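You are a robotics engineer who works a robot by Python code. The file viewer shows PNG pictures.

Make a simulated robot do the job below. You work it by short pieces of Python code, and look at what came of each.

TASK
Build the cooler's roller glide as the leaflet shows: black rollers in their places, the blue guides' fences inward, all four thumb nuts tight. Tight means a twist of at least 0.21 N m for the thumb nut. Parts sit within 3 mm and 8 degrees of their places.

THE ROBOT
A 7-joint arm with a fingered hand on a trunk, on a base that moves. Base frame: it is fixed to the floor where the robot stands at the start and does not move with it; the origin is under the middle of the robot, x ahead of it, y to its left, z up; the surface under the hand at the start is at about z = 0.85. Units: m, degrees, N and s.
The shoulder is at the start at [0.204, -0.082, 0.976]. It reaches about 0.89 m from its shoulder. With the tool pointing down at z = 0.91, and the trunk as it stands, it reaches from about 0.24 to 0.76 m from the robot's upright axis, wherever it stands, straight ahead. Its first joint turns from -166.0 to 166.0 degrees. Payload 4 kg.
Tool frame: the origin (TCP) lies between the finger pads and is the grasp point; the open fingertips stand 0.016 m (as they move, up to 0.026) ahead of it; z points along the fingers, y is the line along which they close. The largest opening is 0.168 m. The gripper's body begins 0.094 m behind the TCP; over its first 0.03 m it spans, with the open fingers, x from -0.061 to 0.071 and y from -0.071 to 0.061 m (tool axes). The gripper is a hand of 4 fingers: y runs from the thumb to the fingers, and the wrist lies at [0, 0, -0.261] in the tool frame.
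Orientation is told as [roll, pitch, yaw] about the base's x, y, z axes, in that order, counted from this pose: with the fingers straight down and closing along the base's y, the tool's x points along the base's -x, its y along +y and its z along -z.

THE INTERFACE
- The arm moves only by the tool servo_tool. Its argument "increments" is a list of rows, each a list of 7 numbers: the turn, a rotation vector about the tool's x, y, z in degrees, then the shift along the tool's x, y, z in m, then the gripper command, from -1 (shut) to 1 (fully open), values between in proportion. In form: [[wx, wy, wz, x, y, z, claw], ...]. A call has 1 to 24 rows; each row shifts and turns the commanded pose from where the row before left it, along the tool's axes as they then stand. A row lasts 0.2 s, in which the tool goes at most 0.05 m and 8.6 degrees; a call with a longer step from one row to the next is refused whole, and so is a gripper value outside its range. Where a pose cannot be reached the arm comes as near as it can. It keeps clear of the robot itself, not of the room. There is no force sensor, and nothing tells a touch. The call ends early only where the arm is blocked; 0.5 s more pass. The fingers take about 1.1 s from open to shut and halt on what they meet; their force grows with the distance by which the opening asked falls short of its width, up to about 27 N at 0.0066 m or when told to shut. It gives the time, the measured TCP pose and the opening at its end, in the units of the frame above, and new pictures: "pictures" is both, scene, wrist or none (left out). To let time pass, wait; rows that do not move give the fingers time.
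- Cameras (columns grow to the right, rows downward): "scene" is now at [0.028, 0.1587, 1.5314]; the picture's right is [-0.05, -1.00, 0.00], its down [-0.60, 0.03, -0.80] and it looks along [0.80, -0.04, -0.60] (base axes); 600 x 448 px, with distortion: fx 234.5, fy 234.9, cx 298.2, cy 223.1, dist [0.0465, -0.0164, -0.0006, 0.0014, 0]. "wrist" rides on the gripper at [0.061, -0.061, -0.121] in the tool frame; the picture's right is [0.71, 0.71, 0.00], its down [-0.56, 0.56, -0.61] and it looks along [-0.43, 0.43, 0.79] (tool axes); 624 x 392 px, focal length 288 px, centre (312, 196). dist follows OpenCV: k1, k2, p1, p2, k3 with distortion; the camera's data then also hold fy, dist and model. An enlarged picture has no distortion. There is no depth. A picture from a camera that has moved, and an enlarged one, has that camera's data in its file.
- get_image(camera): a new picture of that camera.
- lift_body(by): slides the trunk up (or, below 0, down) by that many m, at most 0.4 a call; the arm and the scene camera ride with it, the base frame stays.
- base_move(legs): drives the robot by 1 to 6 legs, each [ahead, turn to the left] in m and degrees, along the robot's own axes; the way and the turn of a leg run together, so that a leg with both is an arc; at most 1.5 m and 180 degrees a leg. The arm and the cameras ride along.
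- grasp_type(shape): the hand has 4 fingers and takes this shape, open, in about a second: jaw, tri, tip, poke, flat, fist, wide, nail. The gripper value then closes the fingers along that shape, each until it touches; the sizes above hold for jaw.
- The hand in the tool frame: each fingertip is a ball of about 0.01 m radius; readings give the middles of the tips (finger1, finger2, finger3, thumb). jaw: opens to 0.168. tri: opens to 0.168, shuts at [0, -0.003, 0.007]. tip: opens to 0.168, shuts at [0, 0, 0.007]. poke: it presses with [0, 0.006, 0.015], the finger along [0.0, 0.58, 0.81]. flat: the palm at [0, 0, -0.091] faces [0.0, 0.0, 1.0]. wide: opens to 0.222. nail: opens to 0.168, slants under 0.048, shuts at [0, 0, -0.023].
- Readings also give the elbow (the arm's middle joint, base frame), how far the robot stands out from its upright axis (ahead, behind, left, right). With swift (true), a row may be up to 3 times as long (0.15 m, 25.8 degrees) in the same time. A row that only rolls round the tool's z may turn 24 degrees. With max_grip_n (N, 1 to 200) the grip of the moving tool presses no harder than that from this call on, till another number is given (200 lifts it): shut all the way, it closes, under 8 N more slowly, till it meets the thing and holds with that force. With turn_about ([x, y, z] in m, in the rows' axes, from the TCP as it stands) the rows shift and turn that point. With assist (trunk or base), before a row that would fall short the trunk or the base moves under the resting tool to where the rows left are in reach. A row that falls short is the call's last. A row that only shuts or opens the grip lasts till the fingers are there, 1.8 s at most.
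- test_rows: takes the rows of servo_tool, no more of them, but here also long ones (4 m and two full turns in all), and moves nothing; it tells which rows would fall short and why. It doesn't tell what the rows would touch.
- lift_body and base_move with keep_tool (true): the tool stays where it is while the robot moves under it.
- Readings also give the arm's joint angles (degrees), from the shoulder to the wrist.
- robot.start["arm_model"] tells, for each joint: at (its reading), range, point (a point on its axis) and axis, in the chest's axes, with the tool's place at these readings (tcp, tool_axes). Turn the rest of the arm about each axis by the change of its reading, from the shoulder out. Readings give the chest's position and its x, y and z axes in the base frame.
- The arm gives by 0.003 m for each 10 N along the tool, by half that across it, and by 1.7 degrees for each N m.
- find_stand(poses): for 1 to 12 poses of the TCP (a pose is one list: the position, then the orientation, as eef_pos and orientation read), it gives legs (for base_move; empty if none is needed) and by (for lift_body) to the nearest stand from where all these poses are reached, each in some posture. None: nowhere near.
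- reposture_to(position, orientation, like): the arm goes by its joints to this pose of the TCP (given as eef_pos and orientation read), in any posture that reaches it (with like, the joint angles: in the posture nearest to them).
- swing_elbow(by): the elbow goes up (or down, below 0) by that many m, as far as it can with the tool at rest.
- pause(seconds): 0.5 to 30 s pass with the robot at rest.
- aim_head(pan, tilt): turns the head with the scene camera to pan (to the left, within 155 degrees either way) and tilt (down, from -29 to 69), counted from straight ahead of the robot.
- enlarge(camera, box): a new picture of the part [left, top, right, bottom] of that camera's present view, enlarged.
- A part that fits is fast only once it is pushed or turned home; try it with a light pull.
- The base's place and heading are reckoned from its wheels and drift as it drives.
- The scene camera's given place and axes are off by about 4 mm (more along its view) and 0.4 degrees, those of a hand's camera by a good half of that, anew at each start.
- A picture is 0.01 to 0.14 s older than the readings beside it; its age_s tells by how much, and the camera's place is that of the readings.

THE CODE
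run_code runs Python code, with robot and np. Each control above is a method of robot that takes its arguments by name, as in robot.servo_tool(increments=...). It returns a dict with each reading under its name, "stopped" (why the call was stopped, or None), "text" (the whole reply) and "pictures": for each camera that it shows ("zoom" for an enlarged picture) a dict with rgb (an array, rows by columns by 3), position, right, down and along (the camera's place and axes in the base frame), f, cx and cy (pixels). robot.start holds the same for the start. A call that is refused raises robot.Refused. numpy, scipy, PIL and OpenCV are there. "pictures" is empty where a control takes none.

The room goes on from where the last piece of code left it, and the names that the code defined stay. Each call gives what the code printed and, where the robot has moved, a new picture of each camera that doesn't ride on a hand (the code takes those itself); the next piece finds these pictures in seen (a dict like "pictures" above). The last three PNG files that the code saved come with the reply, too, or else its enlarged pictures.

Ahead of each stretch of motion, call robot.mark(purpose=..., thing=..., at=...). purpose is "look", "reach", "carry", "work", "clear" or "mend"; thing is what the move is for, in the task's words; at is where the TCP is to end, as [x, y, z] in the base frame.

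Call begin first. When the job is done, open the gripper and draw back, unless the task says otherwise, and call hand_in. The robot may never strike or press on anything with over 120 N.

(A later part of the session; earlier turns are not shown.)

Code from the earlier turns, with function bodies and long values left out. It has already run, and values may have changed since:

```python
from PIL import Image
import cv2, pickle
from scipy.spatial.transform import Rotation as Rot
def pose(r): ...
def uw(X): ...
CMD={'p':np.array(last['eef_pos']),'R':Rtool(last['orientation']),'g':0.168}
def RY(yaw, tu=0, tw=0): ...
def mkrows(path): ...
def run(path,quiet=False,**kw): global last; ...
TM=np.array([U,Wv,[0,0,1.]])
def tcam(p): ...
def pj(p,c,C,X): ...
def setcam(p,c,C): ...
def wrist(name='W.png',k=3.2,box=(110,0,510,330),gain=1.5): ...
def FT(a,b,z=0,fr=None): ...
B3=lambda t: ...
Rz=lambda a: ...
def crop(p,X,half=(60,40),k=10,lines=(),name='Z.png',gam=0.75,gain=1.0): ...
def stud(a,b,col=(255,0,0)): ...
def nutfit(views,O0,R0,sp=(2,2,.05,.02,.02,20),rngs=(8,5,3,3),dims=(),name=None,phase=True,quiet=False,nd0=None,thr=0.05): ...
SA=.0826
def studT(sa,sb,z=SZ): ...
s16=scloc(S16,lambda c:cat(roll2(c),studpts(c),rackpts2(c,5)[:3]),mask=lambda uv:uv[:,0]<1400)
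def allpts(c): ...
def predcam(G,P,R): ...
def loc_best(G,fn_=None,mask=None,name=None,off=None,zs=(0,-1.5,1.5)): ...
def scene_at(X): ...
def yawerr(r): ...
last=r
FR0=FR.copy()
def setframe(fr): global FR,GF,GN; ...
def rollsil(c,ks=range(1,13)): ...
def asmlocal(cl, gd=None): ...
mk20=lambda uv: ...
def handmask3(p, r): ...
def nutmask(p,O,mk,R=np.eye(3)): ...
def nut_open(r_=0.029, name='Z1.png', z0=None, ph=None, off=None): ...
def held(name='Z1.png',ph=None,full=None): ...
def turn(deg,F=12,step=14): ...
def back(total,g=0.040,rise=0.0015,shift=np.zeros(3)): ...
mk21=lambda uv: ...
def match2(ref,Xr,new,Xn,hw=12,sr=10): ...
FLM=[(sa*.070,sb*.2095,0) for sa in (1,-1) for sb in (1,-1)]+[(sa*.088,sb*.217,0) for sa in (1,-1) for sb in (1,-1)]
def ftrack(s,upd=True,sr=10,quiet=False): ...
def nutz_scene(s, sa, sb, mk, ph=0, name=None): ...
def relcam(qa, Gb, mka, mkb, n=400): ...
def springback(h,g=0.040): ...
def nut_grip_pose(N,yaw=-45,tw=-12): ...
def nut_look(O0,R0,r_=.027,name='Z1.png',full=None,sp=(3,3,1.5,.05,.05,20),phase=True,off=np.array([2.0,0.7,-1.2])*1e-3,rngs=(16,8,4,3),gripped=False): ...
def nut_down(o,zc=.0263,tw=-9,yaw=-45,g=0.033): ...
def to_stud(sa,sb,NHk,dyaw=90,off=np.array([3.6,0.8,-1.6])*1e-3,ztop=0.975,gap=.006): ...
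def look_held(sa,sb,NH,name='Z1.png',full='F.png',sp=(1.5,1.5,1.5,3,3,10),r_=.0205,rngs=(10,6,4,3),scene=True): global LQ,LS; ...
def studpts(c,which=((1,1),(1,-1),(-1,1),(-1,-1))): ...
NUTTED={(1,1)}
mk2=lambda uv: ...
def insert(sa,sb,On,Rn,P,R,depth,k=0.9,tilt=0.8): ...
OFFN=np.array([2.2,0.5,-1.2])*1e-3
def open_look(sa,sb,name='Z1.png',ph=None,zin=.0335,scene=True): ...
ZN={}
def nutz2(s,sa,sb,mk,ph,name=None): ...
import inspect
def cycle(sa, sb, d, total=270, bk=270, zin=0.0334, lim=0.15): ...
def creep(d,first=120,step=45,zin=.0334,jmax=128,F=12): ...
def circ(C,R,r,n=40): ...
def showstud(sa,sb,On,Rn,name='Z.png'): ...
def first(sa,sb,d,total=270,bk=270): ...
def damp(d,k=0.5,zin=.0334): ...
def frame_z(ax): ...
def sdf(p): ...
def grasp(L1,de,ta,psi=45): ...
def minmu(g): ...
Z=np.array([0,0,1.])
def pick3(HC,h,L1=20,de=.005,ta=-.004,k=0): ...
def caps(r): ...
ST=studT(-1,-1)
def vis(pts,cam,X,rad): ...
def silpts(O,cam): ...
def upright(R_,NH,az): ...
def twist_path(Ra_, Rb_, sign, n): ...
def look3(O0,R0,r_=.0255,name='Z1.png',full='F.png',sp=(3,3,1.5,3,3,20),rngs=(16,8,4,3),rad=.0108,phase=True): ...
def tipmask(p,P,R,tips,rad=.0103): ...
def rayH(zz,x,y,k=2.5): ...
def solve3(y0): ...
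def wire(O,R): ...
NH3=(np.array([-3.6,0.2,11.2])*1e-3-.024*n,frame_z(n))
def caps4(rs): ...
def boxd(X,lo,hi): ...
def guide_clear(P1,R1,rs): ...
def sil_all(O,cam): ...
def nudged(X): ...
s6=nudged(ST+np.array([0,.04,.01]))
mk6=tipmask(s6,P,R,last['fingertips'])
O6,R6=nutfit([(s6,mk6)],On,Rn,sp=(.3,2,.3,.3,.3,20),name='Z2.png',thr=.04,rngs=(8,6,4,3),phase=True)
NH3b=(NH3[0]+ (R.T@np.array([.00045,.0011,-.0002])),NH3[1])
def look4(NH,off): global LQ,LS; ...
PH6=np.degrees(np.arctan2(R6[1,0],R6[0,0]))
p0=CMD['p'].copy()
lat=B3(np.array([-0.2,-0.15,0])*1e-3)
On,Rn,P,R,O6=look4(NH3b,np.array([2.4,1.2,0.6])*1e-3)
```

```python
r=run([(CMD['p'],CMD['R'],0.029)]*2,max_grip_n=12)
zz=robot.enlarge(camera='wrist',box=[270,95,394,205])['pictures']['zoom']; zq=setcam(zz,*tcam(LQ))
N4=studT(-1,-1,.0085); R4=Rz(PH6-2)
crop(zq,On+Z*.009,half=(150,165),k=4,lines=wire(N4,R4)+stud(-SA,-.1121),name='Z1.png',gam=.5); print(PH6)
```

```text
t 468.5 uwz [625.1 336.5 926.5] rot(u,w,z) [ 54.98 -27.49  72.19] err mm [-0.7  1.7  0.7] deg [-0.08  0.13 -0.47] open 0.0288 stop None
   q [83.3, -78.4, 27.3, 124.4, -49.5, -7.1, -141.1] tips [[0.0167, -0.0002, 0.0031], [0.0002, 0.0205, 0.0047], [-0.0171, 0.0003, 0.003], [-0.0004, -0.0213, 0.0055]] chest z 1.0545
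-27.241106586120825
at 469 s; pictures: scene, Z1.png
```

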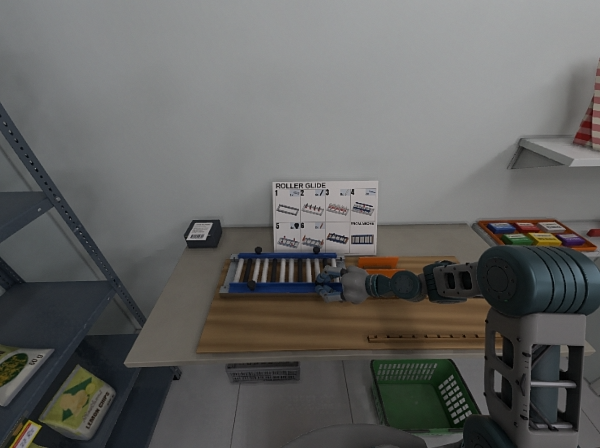

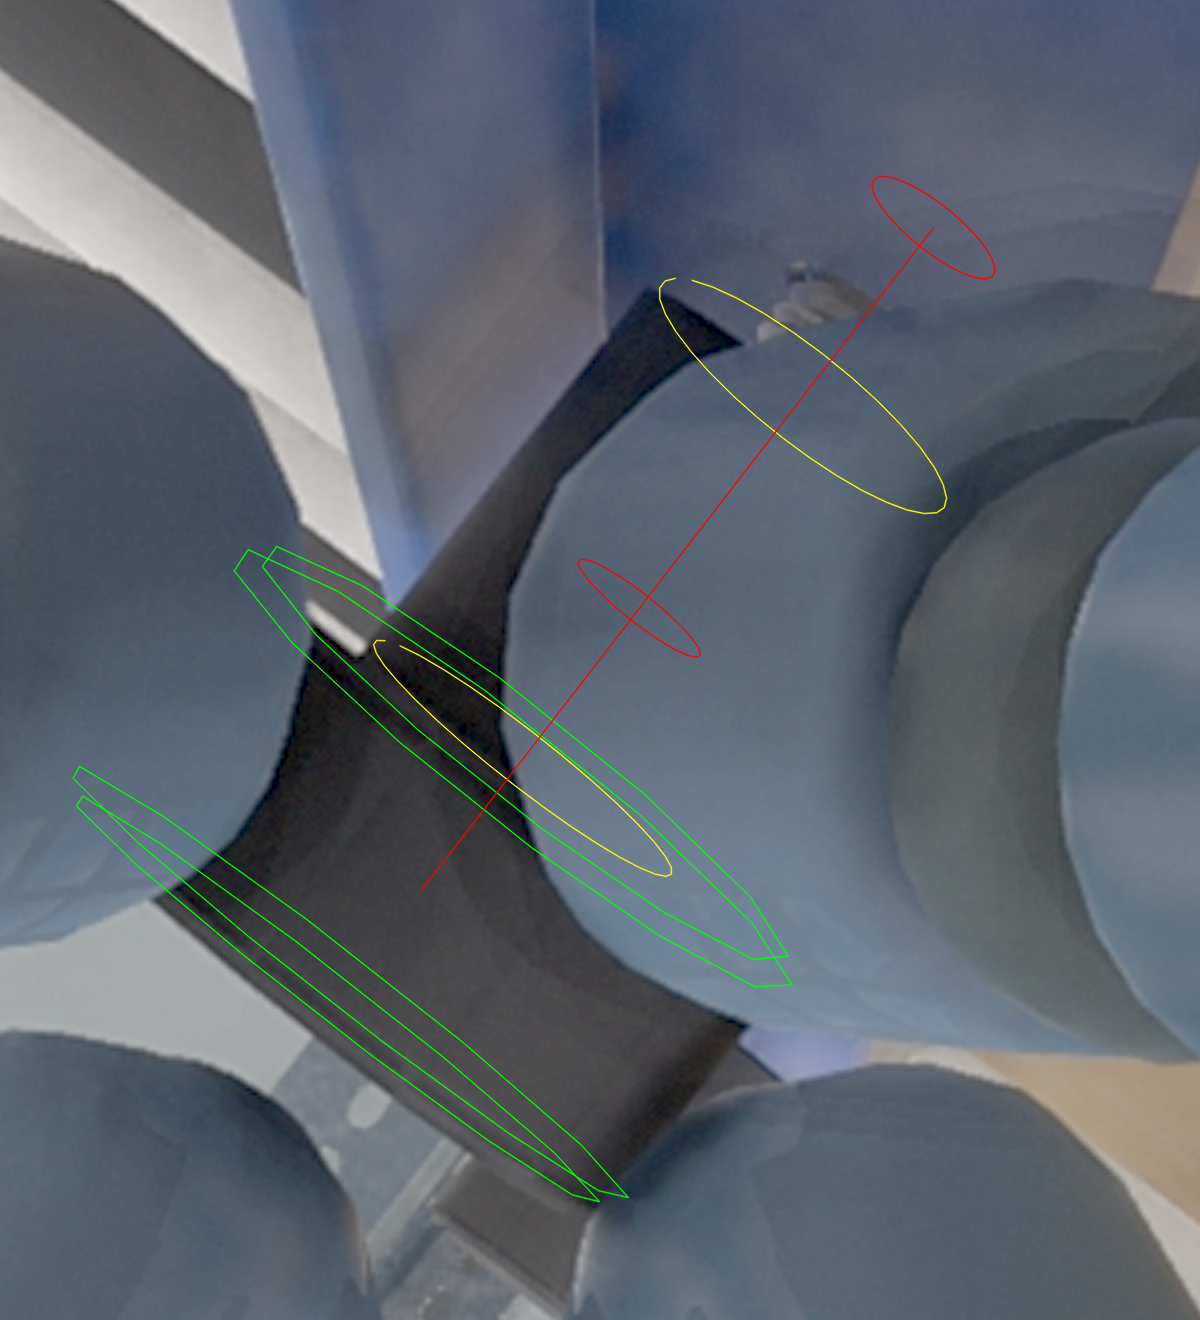

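```python
off=P-TM@CMD['p']; Pc=P.copy(); Rc=TM@CMD['R']; rho=np.array([np.cos(np.radians(238)),np.sin(np.radians(238)),0])
Rv=TM@RY(76); f=twist_path(Rc,Rv,-1,0)
Pend=N4+Z*.0334; offE=np.array([2.6,0.8,-0.8])*1e-3
keys=[(Pc+rho*.003,0,.030),(Pc+rho*.008,0,.031),(Pc+rho*.014+Z*.001,.02,.033),(Pc+rho*.019+Z*.006,.10,.035),(Pc+rho*.020+Z*.013,.22,.038),
      (Pc+rho*.017+Z*.019,.35,.040),(Pc+rho*.011+Z*.022,.48,.040),(Pc+rho*.004+Z*.023,.61,.040),(Pc-rho*.003+Z*.022,.74,.040),(Pend+rho*.004+Z*.016,.87,.040),(Pend+rho*.001+Z*.011,.96,.040),(Pend+Z*.006,1,.040),(Pend+Z*.002,1,.040),(Pend,1,.040)]
path=[]
for i,(p_,s_,g_) in enumerate(keys):
    R_=f(s_); rs=[g_/2+.01]*4; cp=caps4(rs); X=p_+cp[:,:3]@R_.T
    dn=min(sdf((x-N4)*1000)[0]-r_*1000 for x,r_ in zip(X,cp[:,3]))
    print(i,np.round((p_-N4)*1000),round(dn,1),guide_clear(p_,R_,rs))
    path.append((B3(p_-(off*(1-s_)+offE*s_)),TM.T@R_,g_))
rows=np.array(mkrows(path)); print(np.linalg.norm(rows[:,:3],axis=1).max())
t=robot.test_rows(increments=rows.tolist()); print(t['text'][:300])
```

```text
swing 59.5 roll -17.8
0 [ -8. -13.  31.] 3.1 (np.float64(-0.7), np.float64(7.8))
1 [-11. -18.  31.] 5.8 (np.float64(-0.5), np.float64(7.7))
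2 [-14. -23.  32.] 10.2 (np.float64(0.6), np.float64(8.7))
3 [-17. -27.  37.] 14.8 (np.float64(6.4), np.float64(13.8))
4 [-17. -28.  44.] 18.4 (np.float64(14.0), np.float64(21.0))
5 [-16. -25.  50.] 19.9 (np.float64(21.3), np.float64(25.5))
6 [-12. -20.  53.] 18.8 (np.float64(26.7), np.float64(26.5))
7 [ -9. -14.  54.] 16.9 (np.float64(30.7), np.float64(26.8))
8 [-5. -8. 53.] 14.3 (np.float64(33.2), np.float64(26.4))
9 [-2. -3. 49.] 11.3 (np.float64(33.4), np.float64(24.8))
10 [-1. -1. 44.] 8.4 (np.float64(31.0), np.float64(19.4))
11 [ 0.  0. 39.] 6.7 (np.float64(27.2), np.float64(13.3))
12 [ 0.  0. 35.] 6.2 (np.float64(23.2), np.float64(9.3))
13 [ 0.  0. 33.] 6.2 (np.float64(21.2), np.float64(7.4))
8.077901751294304
every row is in reach
fingertips at the last pose, as now bent (base frame): [[0.672, 0.228, 0.926], [0.66, 0.252, 0.925], [0.686, 0.259, 0.927], [0.698, 0.235, 0.925]]
at 469 s; pictures: scene
```

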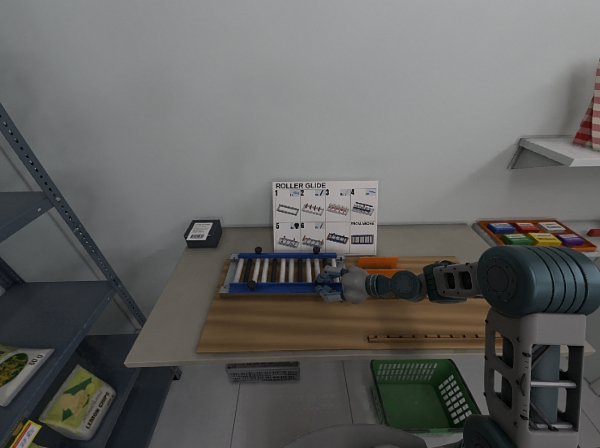

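```python
gs=[.029,.029,.029,.033]+[.040]*10
path=[(p_,R_,g_) for (p_,R_,_),g_ in zip(path,gs)]
robot.mark(purpose='reach',thing='thumb nut',at=[float(x) for x in path[-1][0]])
r=run(path); print(r['elbow'],r["joints allow a turn about the tool's z of"])
NUTTED.add((-1,-1)); ZN[(-1,-1)]=.0085
o=open_look(-1,-1); TURNED=0
```

```text
t 472.0 uwz [632.3 346.2 929.5] rot(u,w,z) [ 0.07 -0.12 75.5 ] err mm [0.2 0.3 0.2] deg [ 0.07 -0.12 -0.5 ] open 0.0408 stop None
   q [47.7, -75.8, 20.0, 96.9, 0.0, 62.9, -136.2] tips [[0.0297, -0.0004, 0.0057], [0.0009, 0.0295, 0.0057], [-0.0291, -0.0001, 0.006], [0.0002, -0.0289, 0.0066]] chest z 1.0545
[0.4236, 0.1489, 1.2877] [310.0, -30.0]
nut: O [634.7  346.48 893.66] axis [-0.002  0.002  1.   ] shift [ 0.35  0.12 -0.92 -0.14 -0.09  2.36] sd [0.1  0.11 0.2  0.19 0.2  0.71] inl [(102, 106)] sc 0.33
nut - TCP [  0.35   0.12 -34.42] phase 2.4
nut: O [634.75 346.63 895.02] axis [ 0. -0.  1.] shift [ 0.   -0.03 -0.05  0.    0.   -0.06] sd [0.02 0.36 0.71 0.02 0.02 2.83] inl [(10, 15)] sc 0.9
scene shift px [0.31 0.76] 3 stem over rail 8.45
at 472 s; pictures: scene, Z1.png, Z2.png
```

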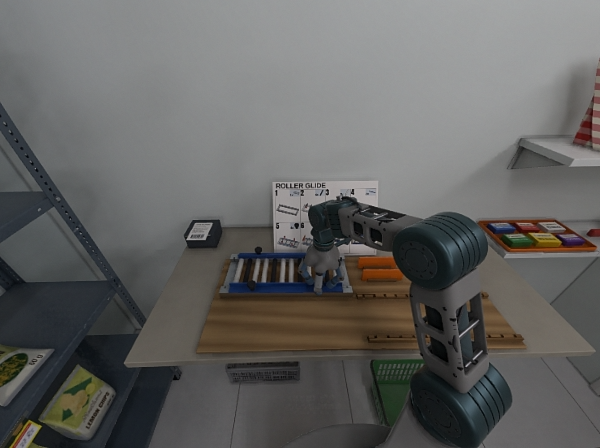

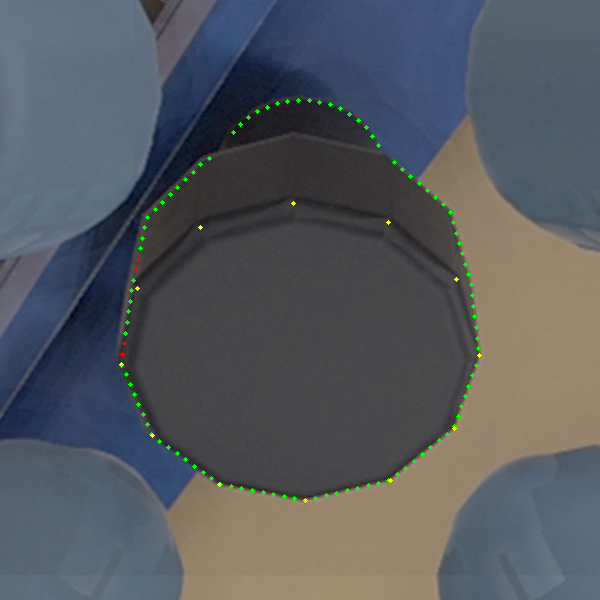

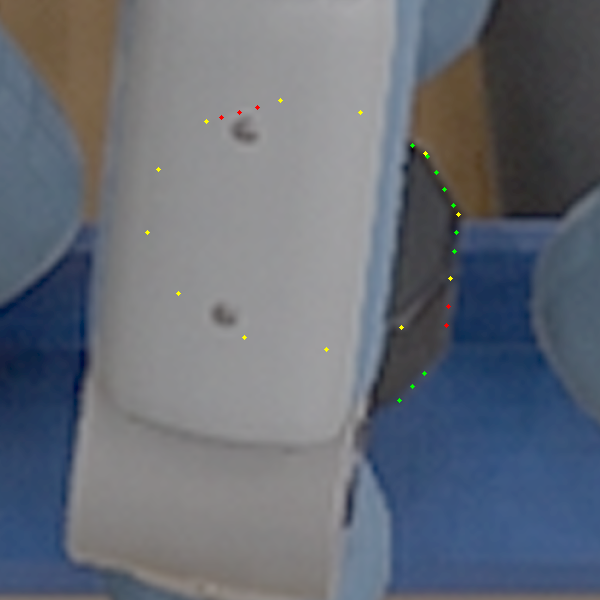

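```python
robot.mark(purpose='work',thing='thumb nut',at=[float(x) for x in CMD['p']-[0,0,.005]])
p1=CMD['p']-[0,0,.0008]; R0=CMD['R']; total=270
rest=total-8; n=int(np.ceil((rest-10)/23.9)); a=np.cumsum([8]+[(rest-10)/n]*n+[10])
path=[(p1,R0,0.040),(p1,R0,0.0)]+[(p1-[0,0,.0015],R0@Rz(x),0.0) for x in a]
r=run(path,quiet=True,max_grip_n=12); ye=yawerr(r); print('yaw err',ye,'j7',r['joint angles'][6],'opening',r['opening'])
if ye<0.15:
    r=back(270,shift=np.array([0,0,.0007])); print('back',yawerr(r),r['joint angles'][6]); o=open_look(-1,-1); TURNED+=270
def zwrist(o):
    G,d=o[0],o[1]; mk=nutmask(predcam(G,TM@CMD['p']+OFFN,TM@CMD['R']),TM@CMD['p']+OFFN+d,handmask3(G,.029))
    q,P,R=loc_best(G,mask=mk); print('nut by wrist',np.round((P+d-studT(-1,-1,0))*1000,2))
zwrist(o)
```

```text
yaw err -0.9 j7 132.7 opening 0.0248
back -0.2 -136.4
nut: O [634.75 346.11 893.71] axis [-0.002  0.002  1.   ] shift [ 0.41 -0.25  0.73 -0.1  -0.14  8.11] sd [0.09 0.12 0.2  0.19 0.19 0.73] inl [(97, 100)] sc 0.27
nut - TCP [  0.41  -0.25 -32.77] phase 8.1
nut: O [634.75 346.73 894.9 ] axis [-0. -0.  1.] shift [-0.    0.07 -0.12  0.   -0.   -0.39] sd [0.02 0.36 0.72 0.02 0.02 2.85] inl [(12, 14)] sc 0.69
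scene shift px [0.16 0.91] 3 stem over rail 8.33
locate: corr [-0.31  0.82 -0.75 -2.    1.07 -1.28] inl 163 / 194  TCP [634.   347.   927.12] rot [ 0.05 -0.09 75.73]  -cmd [ 1.86  1.13 -0.56]
nut by wrist [-0.34  0.08  7.78]
at 480 s; pictures: scene, Z1.png, Z2.png
```

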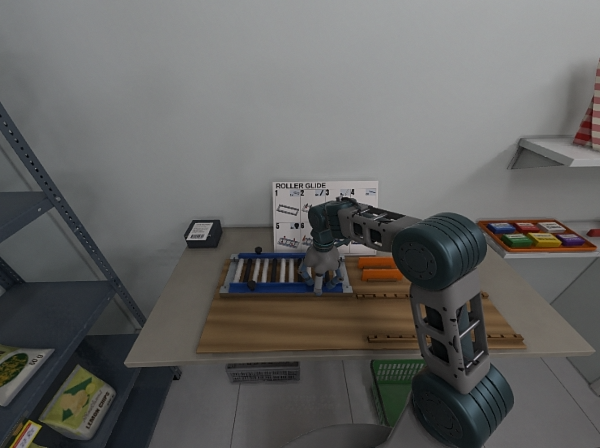

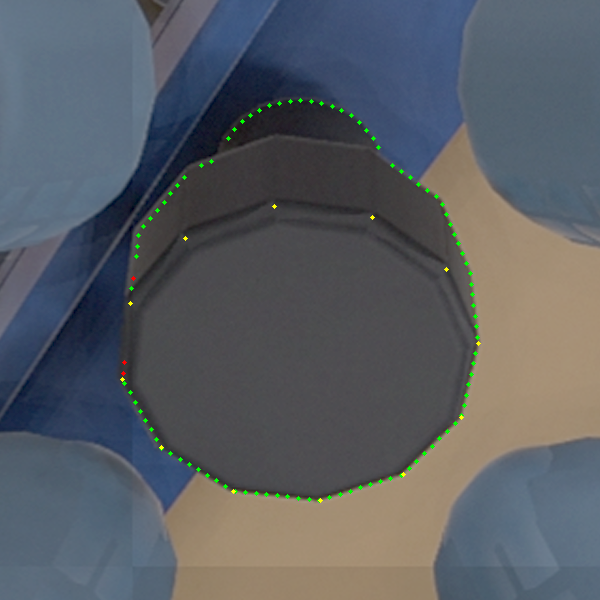

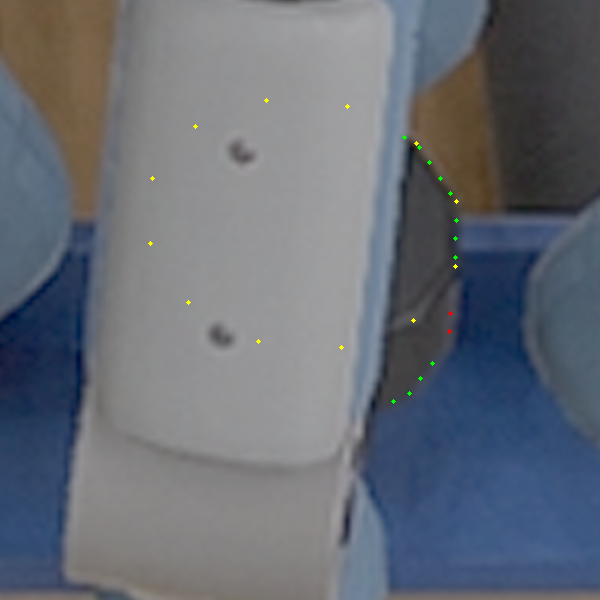

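```python
o=cycle(-1,-1,np.array([o[1][0],o[1][1],-.0334])); TURNED+=270; zwrist(o)
```

```text
yaw err -0.8 j7 133.0 opening 0.0253
back -0.3 -136.0
nut: O [634.96 345.57 892.4 ] axis [-0.001  0.002  1.   ] shift [ 0.61 -0.79  0.18 -0.1  -0.08  7.09] sd [0.09 0.12 0.2  0.2  0.2  0.78] inl [(94, 100)] sc 0.31
nut - TCP [  0.61  -0.79 -33.32] phase 7.1
nut: O [634.75 346.75 893.97] axis [-0. -0.  1.] shift [-0.    0.09 -0.94  0.   -0.   -0.4 ] sd [0.02 0.36 0.67 0.02 0.02 2.85] inl [(11, 15)] sc 0.81
scene shift px [0.13 0.66] 3 stem over rail 7.39
locate: corr [-0.29  1.25  1.5  -2.    1.25  0.5 ] inl 164 / 193  TCP [633.86 347.35 927.13] rot [ 0.13  0.22 75.73]  -cmd [1.72 1.49 0.21]
nut by wrist [-0.27 -0.1   7.23]
at 488 s; pictures: scene, Z1.png, Z2.png
```

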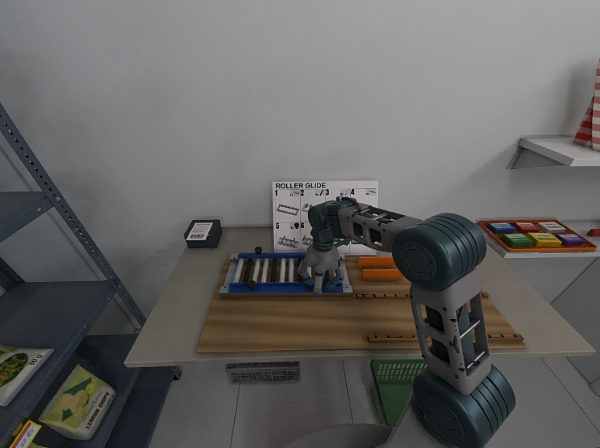

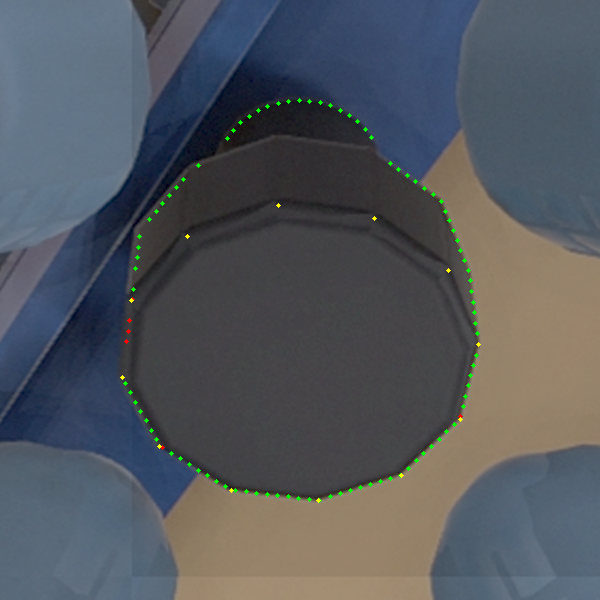

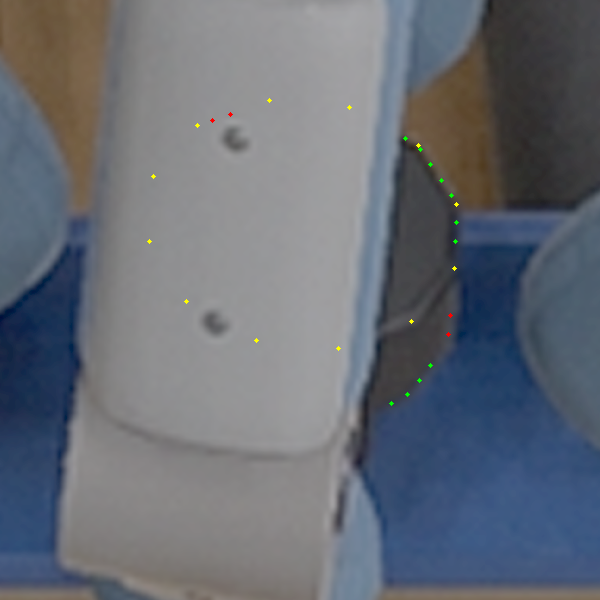

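```python
for i in range(3):
    o=cycle(-1,-1,damp(o[1])); TURNED+=270
    if o is None: break
    zwrist(o)
    if np.hypot(*o[1][:2])>0.002 or abs(o[1][2]+.0334)>0.0018 or o[3]<.0052: break
print(TURNED,np.round(uw(CMD['p'])*1000,1))
```

```text
yaw err -0.7 j7 133.0 opening 0.0214
back -0.2 -136.2
nut: O [634.11 346.18 891.33] axis [-0.001  0.003  1.   ] shift [-0.72  0.45 -0.15 -0.18 -0.08  6.23] sd [0.1  0.12 0.21 0.2  0.2  0.76] inl [(97, 98)] sc 0.27
nut - TCP [ -0.72   0.45 -33.65] phase 6.2
nut: O [634.75 346.84 893.37] axis [-0.  0.  1.] shift [-0.    0.18 -0.59 -0.   -0.   -0.79] sd [0.02 0.35 0.75 0.02 0.02 2.86] inl [(11, 14)] sc 0.74
scene shift px [0.15 0.68] 3 stem over rail 6.8
locate: corr [ 0.36  0.62  0.29 -1.9   0.85 -0.78] inl 166 / 201  TCP [635.15 346.15 926.66] rot [ 0.26  0.27 75.76]  -cmd [2.52 0.92 0.49]
nut by wrist [-0.32 -0.05  6.44]
yaw err -0.8 j7 133.2 opening 0.0227
back -0.3 -136.0
nut: O [634.04 346.13 890.35] axis [-0.001  0.007  1.   ] shift [-0.22  0.04 -0.38 -0.38 -0.06  5.92] sd [0.1  0.12 0.2  0.2  0.2  0.77] inl [(98, 100)] sc 0.32
nut - TCP [ -0.22   0.04 -33.88] phase 5.9
nut: O [634.75 346.9  892.97] axis [-0.  0.  1.] shift [-0.    0.24 -0.41 -0.   -0.   -0.38] sd [0.02 0.38 0.83 0.02 0.02 2.87] inl [(10, 10)] sc 0.45
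scene shift px [0.14 0.89] 3 stem over rail 6.39
locate: corr [ 0.38  0.73  0.28  0.49  0.1  -1.01] inl 157 / 199  TCP [634.69 346.93 926.05] rot [ 0.08  0.2  75.64]  -cmd [2.64 1.34 0.62]
nut by wrist [-0.27  0.31  5.6 ]
yaw err -0.8 j7 132.9 opening 0.024
back -0.4 -136.1
nut: O [635.23 345.87 889.71] axis [-0.002  0.003  1.   ] shift [ 0.98 -0.22 -0.27 -0.17 -0.09  7.01] sd [0.1  0.12 0.21 0.21 0.2  0.78] inl [(91, 98)] sc 0.35
nut - TCP [  0.98  -0.22 -33.77] phase 7.0
nut: O [634.75 346.92 892.36] axis [-0.  0.  1.] shift [-0.    0.25 -0.61 -0.   -0.   -0.4 ] sd [0.02 0.38 0.76 0.02 0.02 2.87] inl [(11, 11)] sc 0.46
scene shift px [0.18 1.08] 3 stem over rail 5.78
locate: corr [-0.86  1.55  1.54 -2.32 -0.14 -0.27] inl 146 / 177  TCP [633.44 347.37 924.83] rot [-0.01  0.06 75.58]  -cmd [1.38 1.78 0.16]
nut by wrist [-0.33  0.49  4.49]
1350 [632.1 345.6 924.7]
at 512 s; pictures: scene, Z1.png, Z2.png
```

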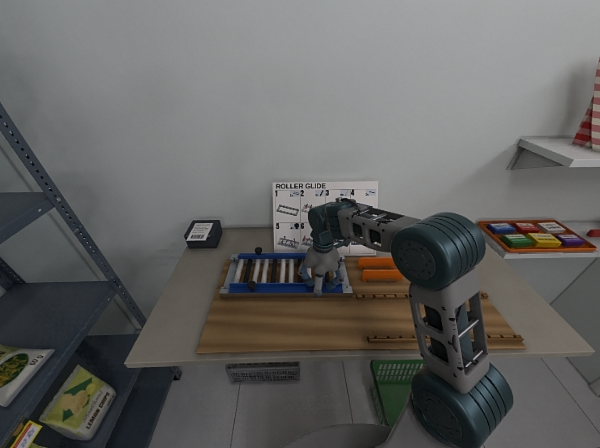

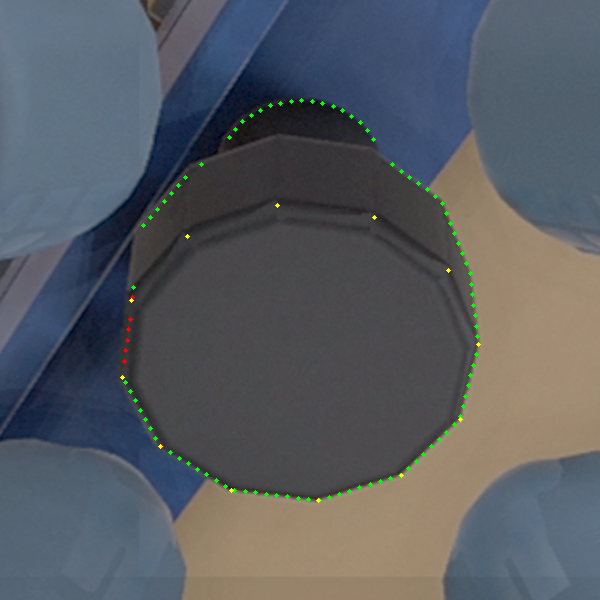

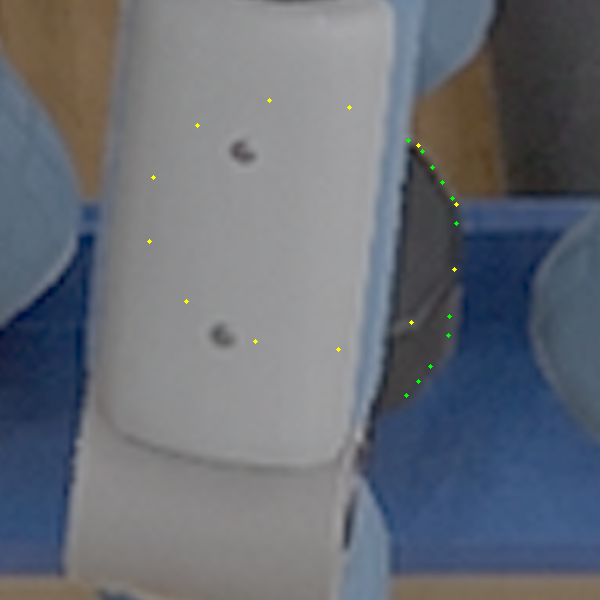

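```python
d=damp(o[1]); p1=CMD['p']+B3(np.array([d[0],d[1],0]))*0.6; R0=CMD['R']; total=135
rest=total-8; n=int(np.ceil((rest-10)/23.9)); a=np.cumsum([8]+[(rest-10)/n]*n+[10])
r=run([(p1,R0,0.040),(p1,R0,0.0)]+[(p1-[0,0,.0004],R0@Rz(x),0.0) for x in a],quiet=True,max_grip_n=12); done=total; print(done,yawerr(r),r['joint angles'][6],r['opening'])
while yawerr(r)<-0.15 and r['joint angles'][6]+45<=142:
    r=turn(45,F=12,step=18); done+=45; print(done,yawerr(r),r['joint angles'][6],r['opening'])
TURNED+=done; h=held()
```

```text
135 -0.6 -1.3 0.0235
180 -0.3 43.1 0.0235
225 0.1 87.7 0.0236
locate: corr [-1.11  1.16  0.15  0.48  1.86  0.7 ] inl 101 / 142  TCP [633.56 347.16 924.72] rot [  -0.01   -0.03 -148.86]  -cmd [0.92 1.71 0.45]
nut - TCP [  0.9   -0.61 -33.65] nut phase to hand 3.6 hand yaw -148.86 cmd -149.0 read -148.9
at 518 s; pictures: scene, Z1.png
```

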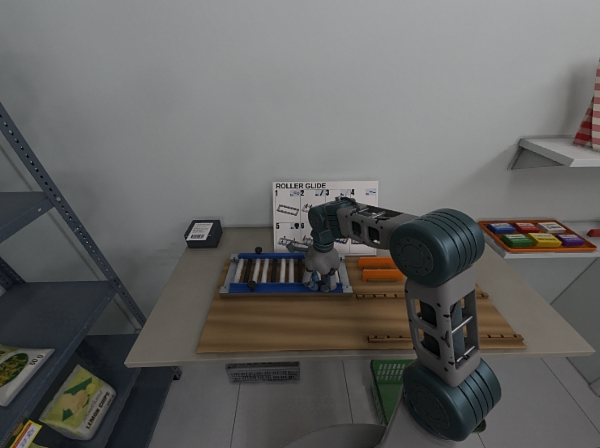

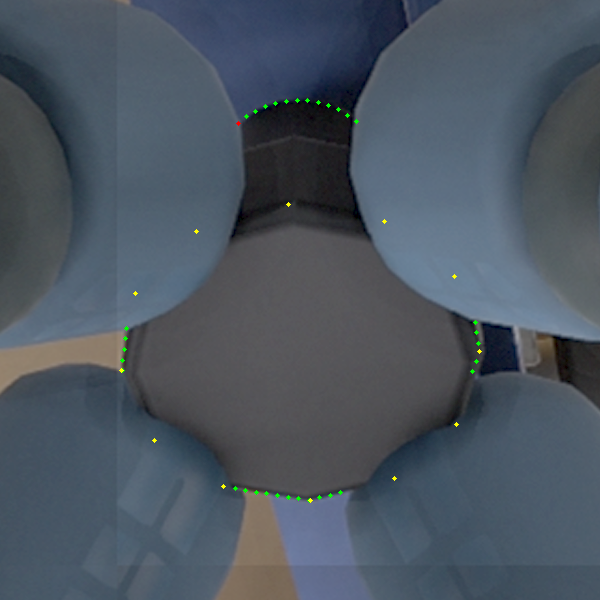

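```python
r=turn(20,F=22,step=6); print(yawerr(r),r['joint angles'][6],r['opening'])
h=held()
if yawerr(r)>=0.35: G,d,Rn=springback(h)
```

```text
0.8 106.7 0.0236
locate: corr [-1.17  1.78  0.09  0.26 -0.92  1.96] inl 76 / 104  TCP [633.92 347.68 924.61] rot [  -0.03    0.14 -168.09]  -cmd [1.28 2.22 0.33]
nut - TCP [  0.61  -0.82 -33.48] nut phase to hand 5.6 hand yaw -168.09 cmd -169.0 read -168.2
locate: corr [-1.17  1.78  0.09  0.26 -0.92  1.96] inl 76 / 104  TCP [633.92 347.68 924.61] rot [  -0.03    0.14 -168.09]  -cmd [1.28 2.22 0.33]
yaw read 0.8 -> -0.2 j7 106.7 -> 107.7
nut: O [634.58 345.66 889.51] axis [ 0.003 -0.001  1.   ] shift [-0.26 -0.3  -0.07  0.04  0.16  5.65] sd [0.11 0.12 0.22 0.2  0.21 0.74] inl [(102, 106)] sc 0.47
nut - TCP [ -0.26  -0.3  -33.57] phase 5.6
locate: corr [-0.23  1.26  0.41 -0.14 -1.35  0.08] inl 78 / 109  TCP [634.78 347.2  924.93] rot [  -0.05    0.12 -169.2 ]  -cmd [2.14 1.74 0.65]
moved [ 0.81 -0.46  0.23] turned [ 0.012 -0.083 -1.13 ] n 85 rms 0.06
twist held: 0.66 N m
at 521 s; pictures: scene, Z1.png
```

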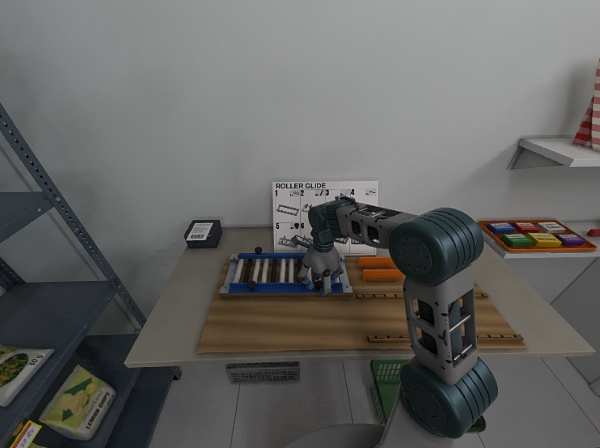

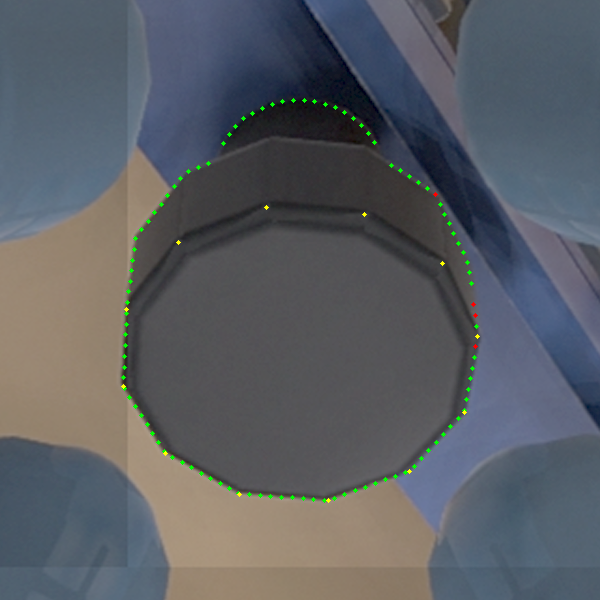

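```python
z1=robot.enlarge(camera='scene',box=[270,205,370,280])['pictures']['zoom']
Image.fromarray(cv2.resize(z1['rgb'],None,fx=2.5,fy=2.5,interpolation=cv2.INTER_CUBIC)).save('Z1.png')
z2=robot.enlarge(camera='scene',box=[325,235,425,310])['pictures']['zoom']
Image.fromarray(cv2.resize(z2['rgb'],None,fx=2.5,fy=2.5,interpolation=cv2.INTER_CUBIC)).save('Z2.png')
z3=robot.enlarge(camera='scene',box=[190,235,290,310])['pictures']['zoom']
Image.fromarray(cv2.resize(z3['rgb'],None,fx=2.5,fy=2.5,interpolation=cv2.INTER_CUBIC)).save('Z3.png')
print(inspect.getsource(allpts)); 
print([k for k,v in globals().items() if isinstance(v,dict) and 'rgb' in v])
```

```text
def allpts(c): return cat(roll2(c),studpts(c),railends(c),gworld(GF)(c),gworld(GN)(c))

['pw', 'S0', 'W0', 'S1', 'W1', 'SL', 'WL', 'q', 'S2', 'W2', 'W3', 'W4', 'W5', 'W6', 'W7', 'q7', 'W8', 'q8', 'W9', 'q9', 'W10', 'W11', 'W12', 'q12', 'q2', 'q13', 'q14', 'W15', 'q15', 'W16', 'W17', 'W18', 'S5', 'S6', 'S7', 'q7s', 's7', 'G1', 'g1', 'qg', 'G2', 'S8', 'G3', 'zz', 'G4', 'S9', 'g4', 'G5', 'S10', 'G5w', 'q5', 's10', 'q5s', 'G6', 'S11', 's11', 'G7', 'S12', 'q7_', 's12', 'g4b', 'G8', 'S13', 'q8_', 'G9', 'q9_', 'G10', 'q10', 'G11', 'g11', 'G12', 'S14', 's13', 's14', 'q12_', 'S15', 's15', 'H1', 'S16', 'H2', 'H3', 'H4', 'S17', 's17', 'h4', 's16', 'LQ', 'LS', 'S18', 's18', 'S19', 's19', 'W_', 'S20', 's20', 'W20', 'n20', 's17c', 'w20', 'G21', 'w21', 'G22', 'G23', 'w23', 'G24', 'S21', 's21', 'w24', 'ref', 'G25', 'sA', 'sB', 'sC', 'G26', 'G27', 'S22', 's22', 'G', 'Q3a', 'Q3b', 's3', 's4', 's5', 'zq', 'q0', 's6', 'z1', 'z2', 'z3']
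at 521 s; pictures: Z1.png, Z2.png, Z3.png
```

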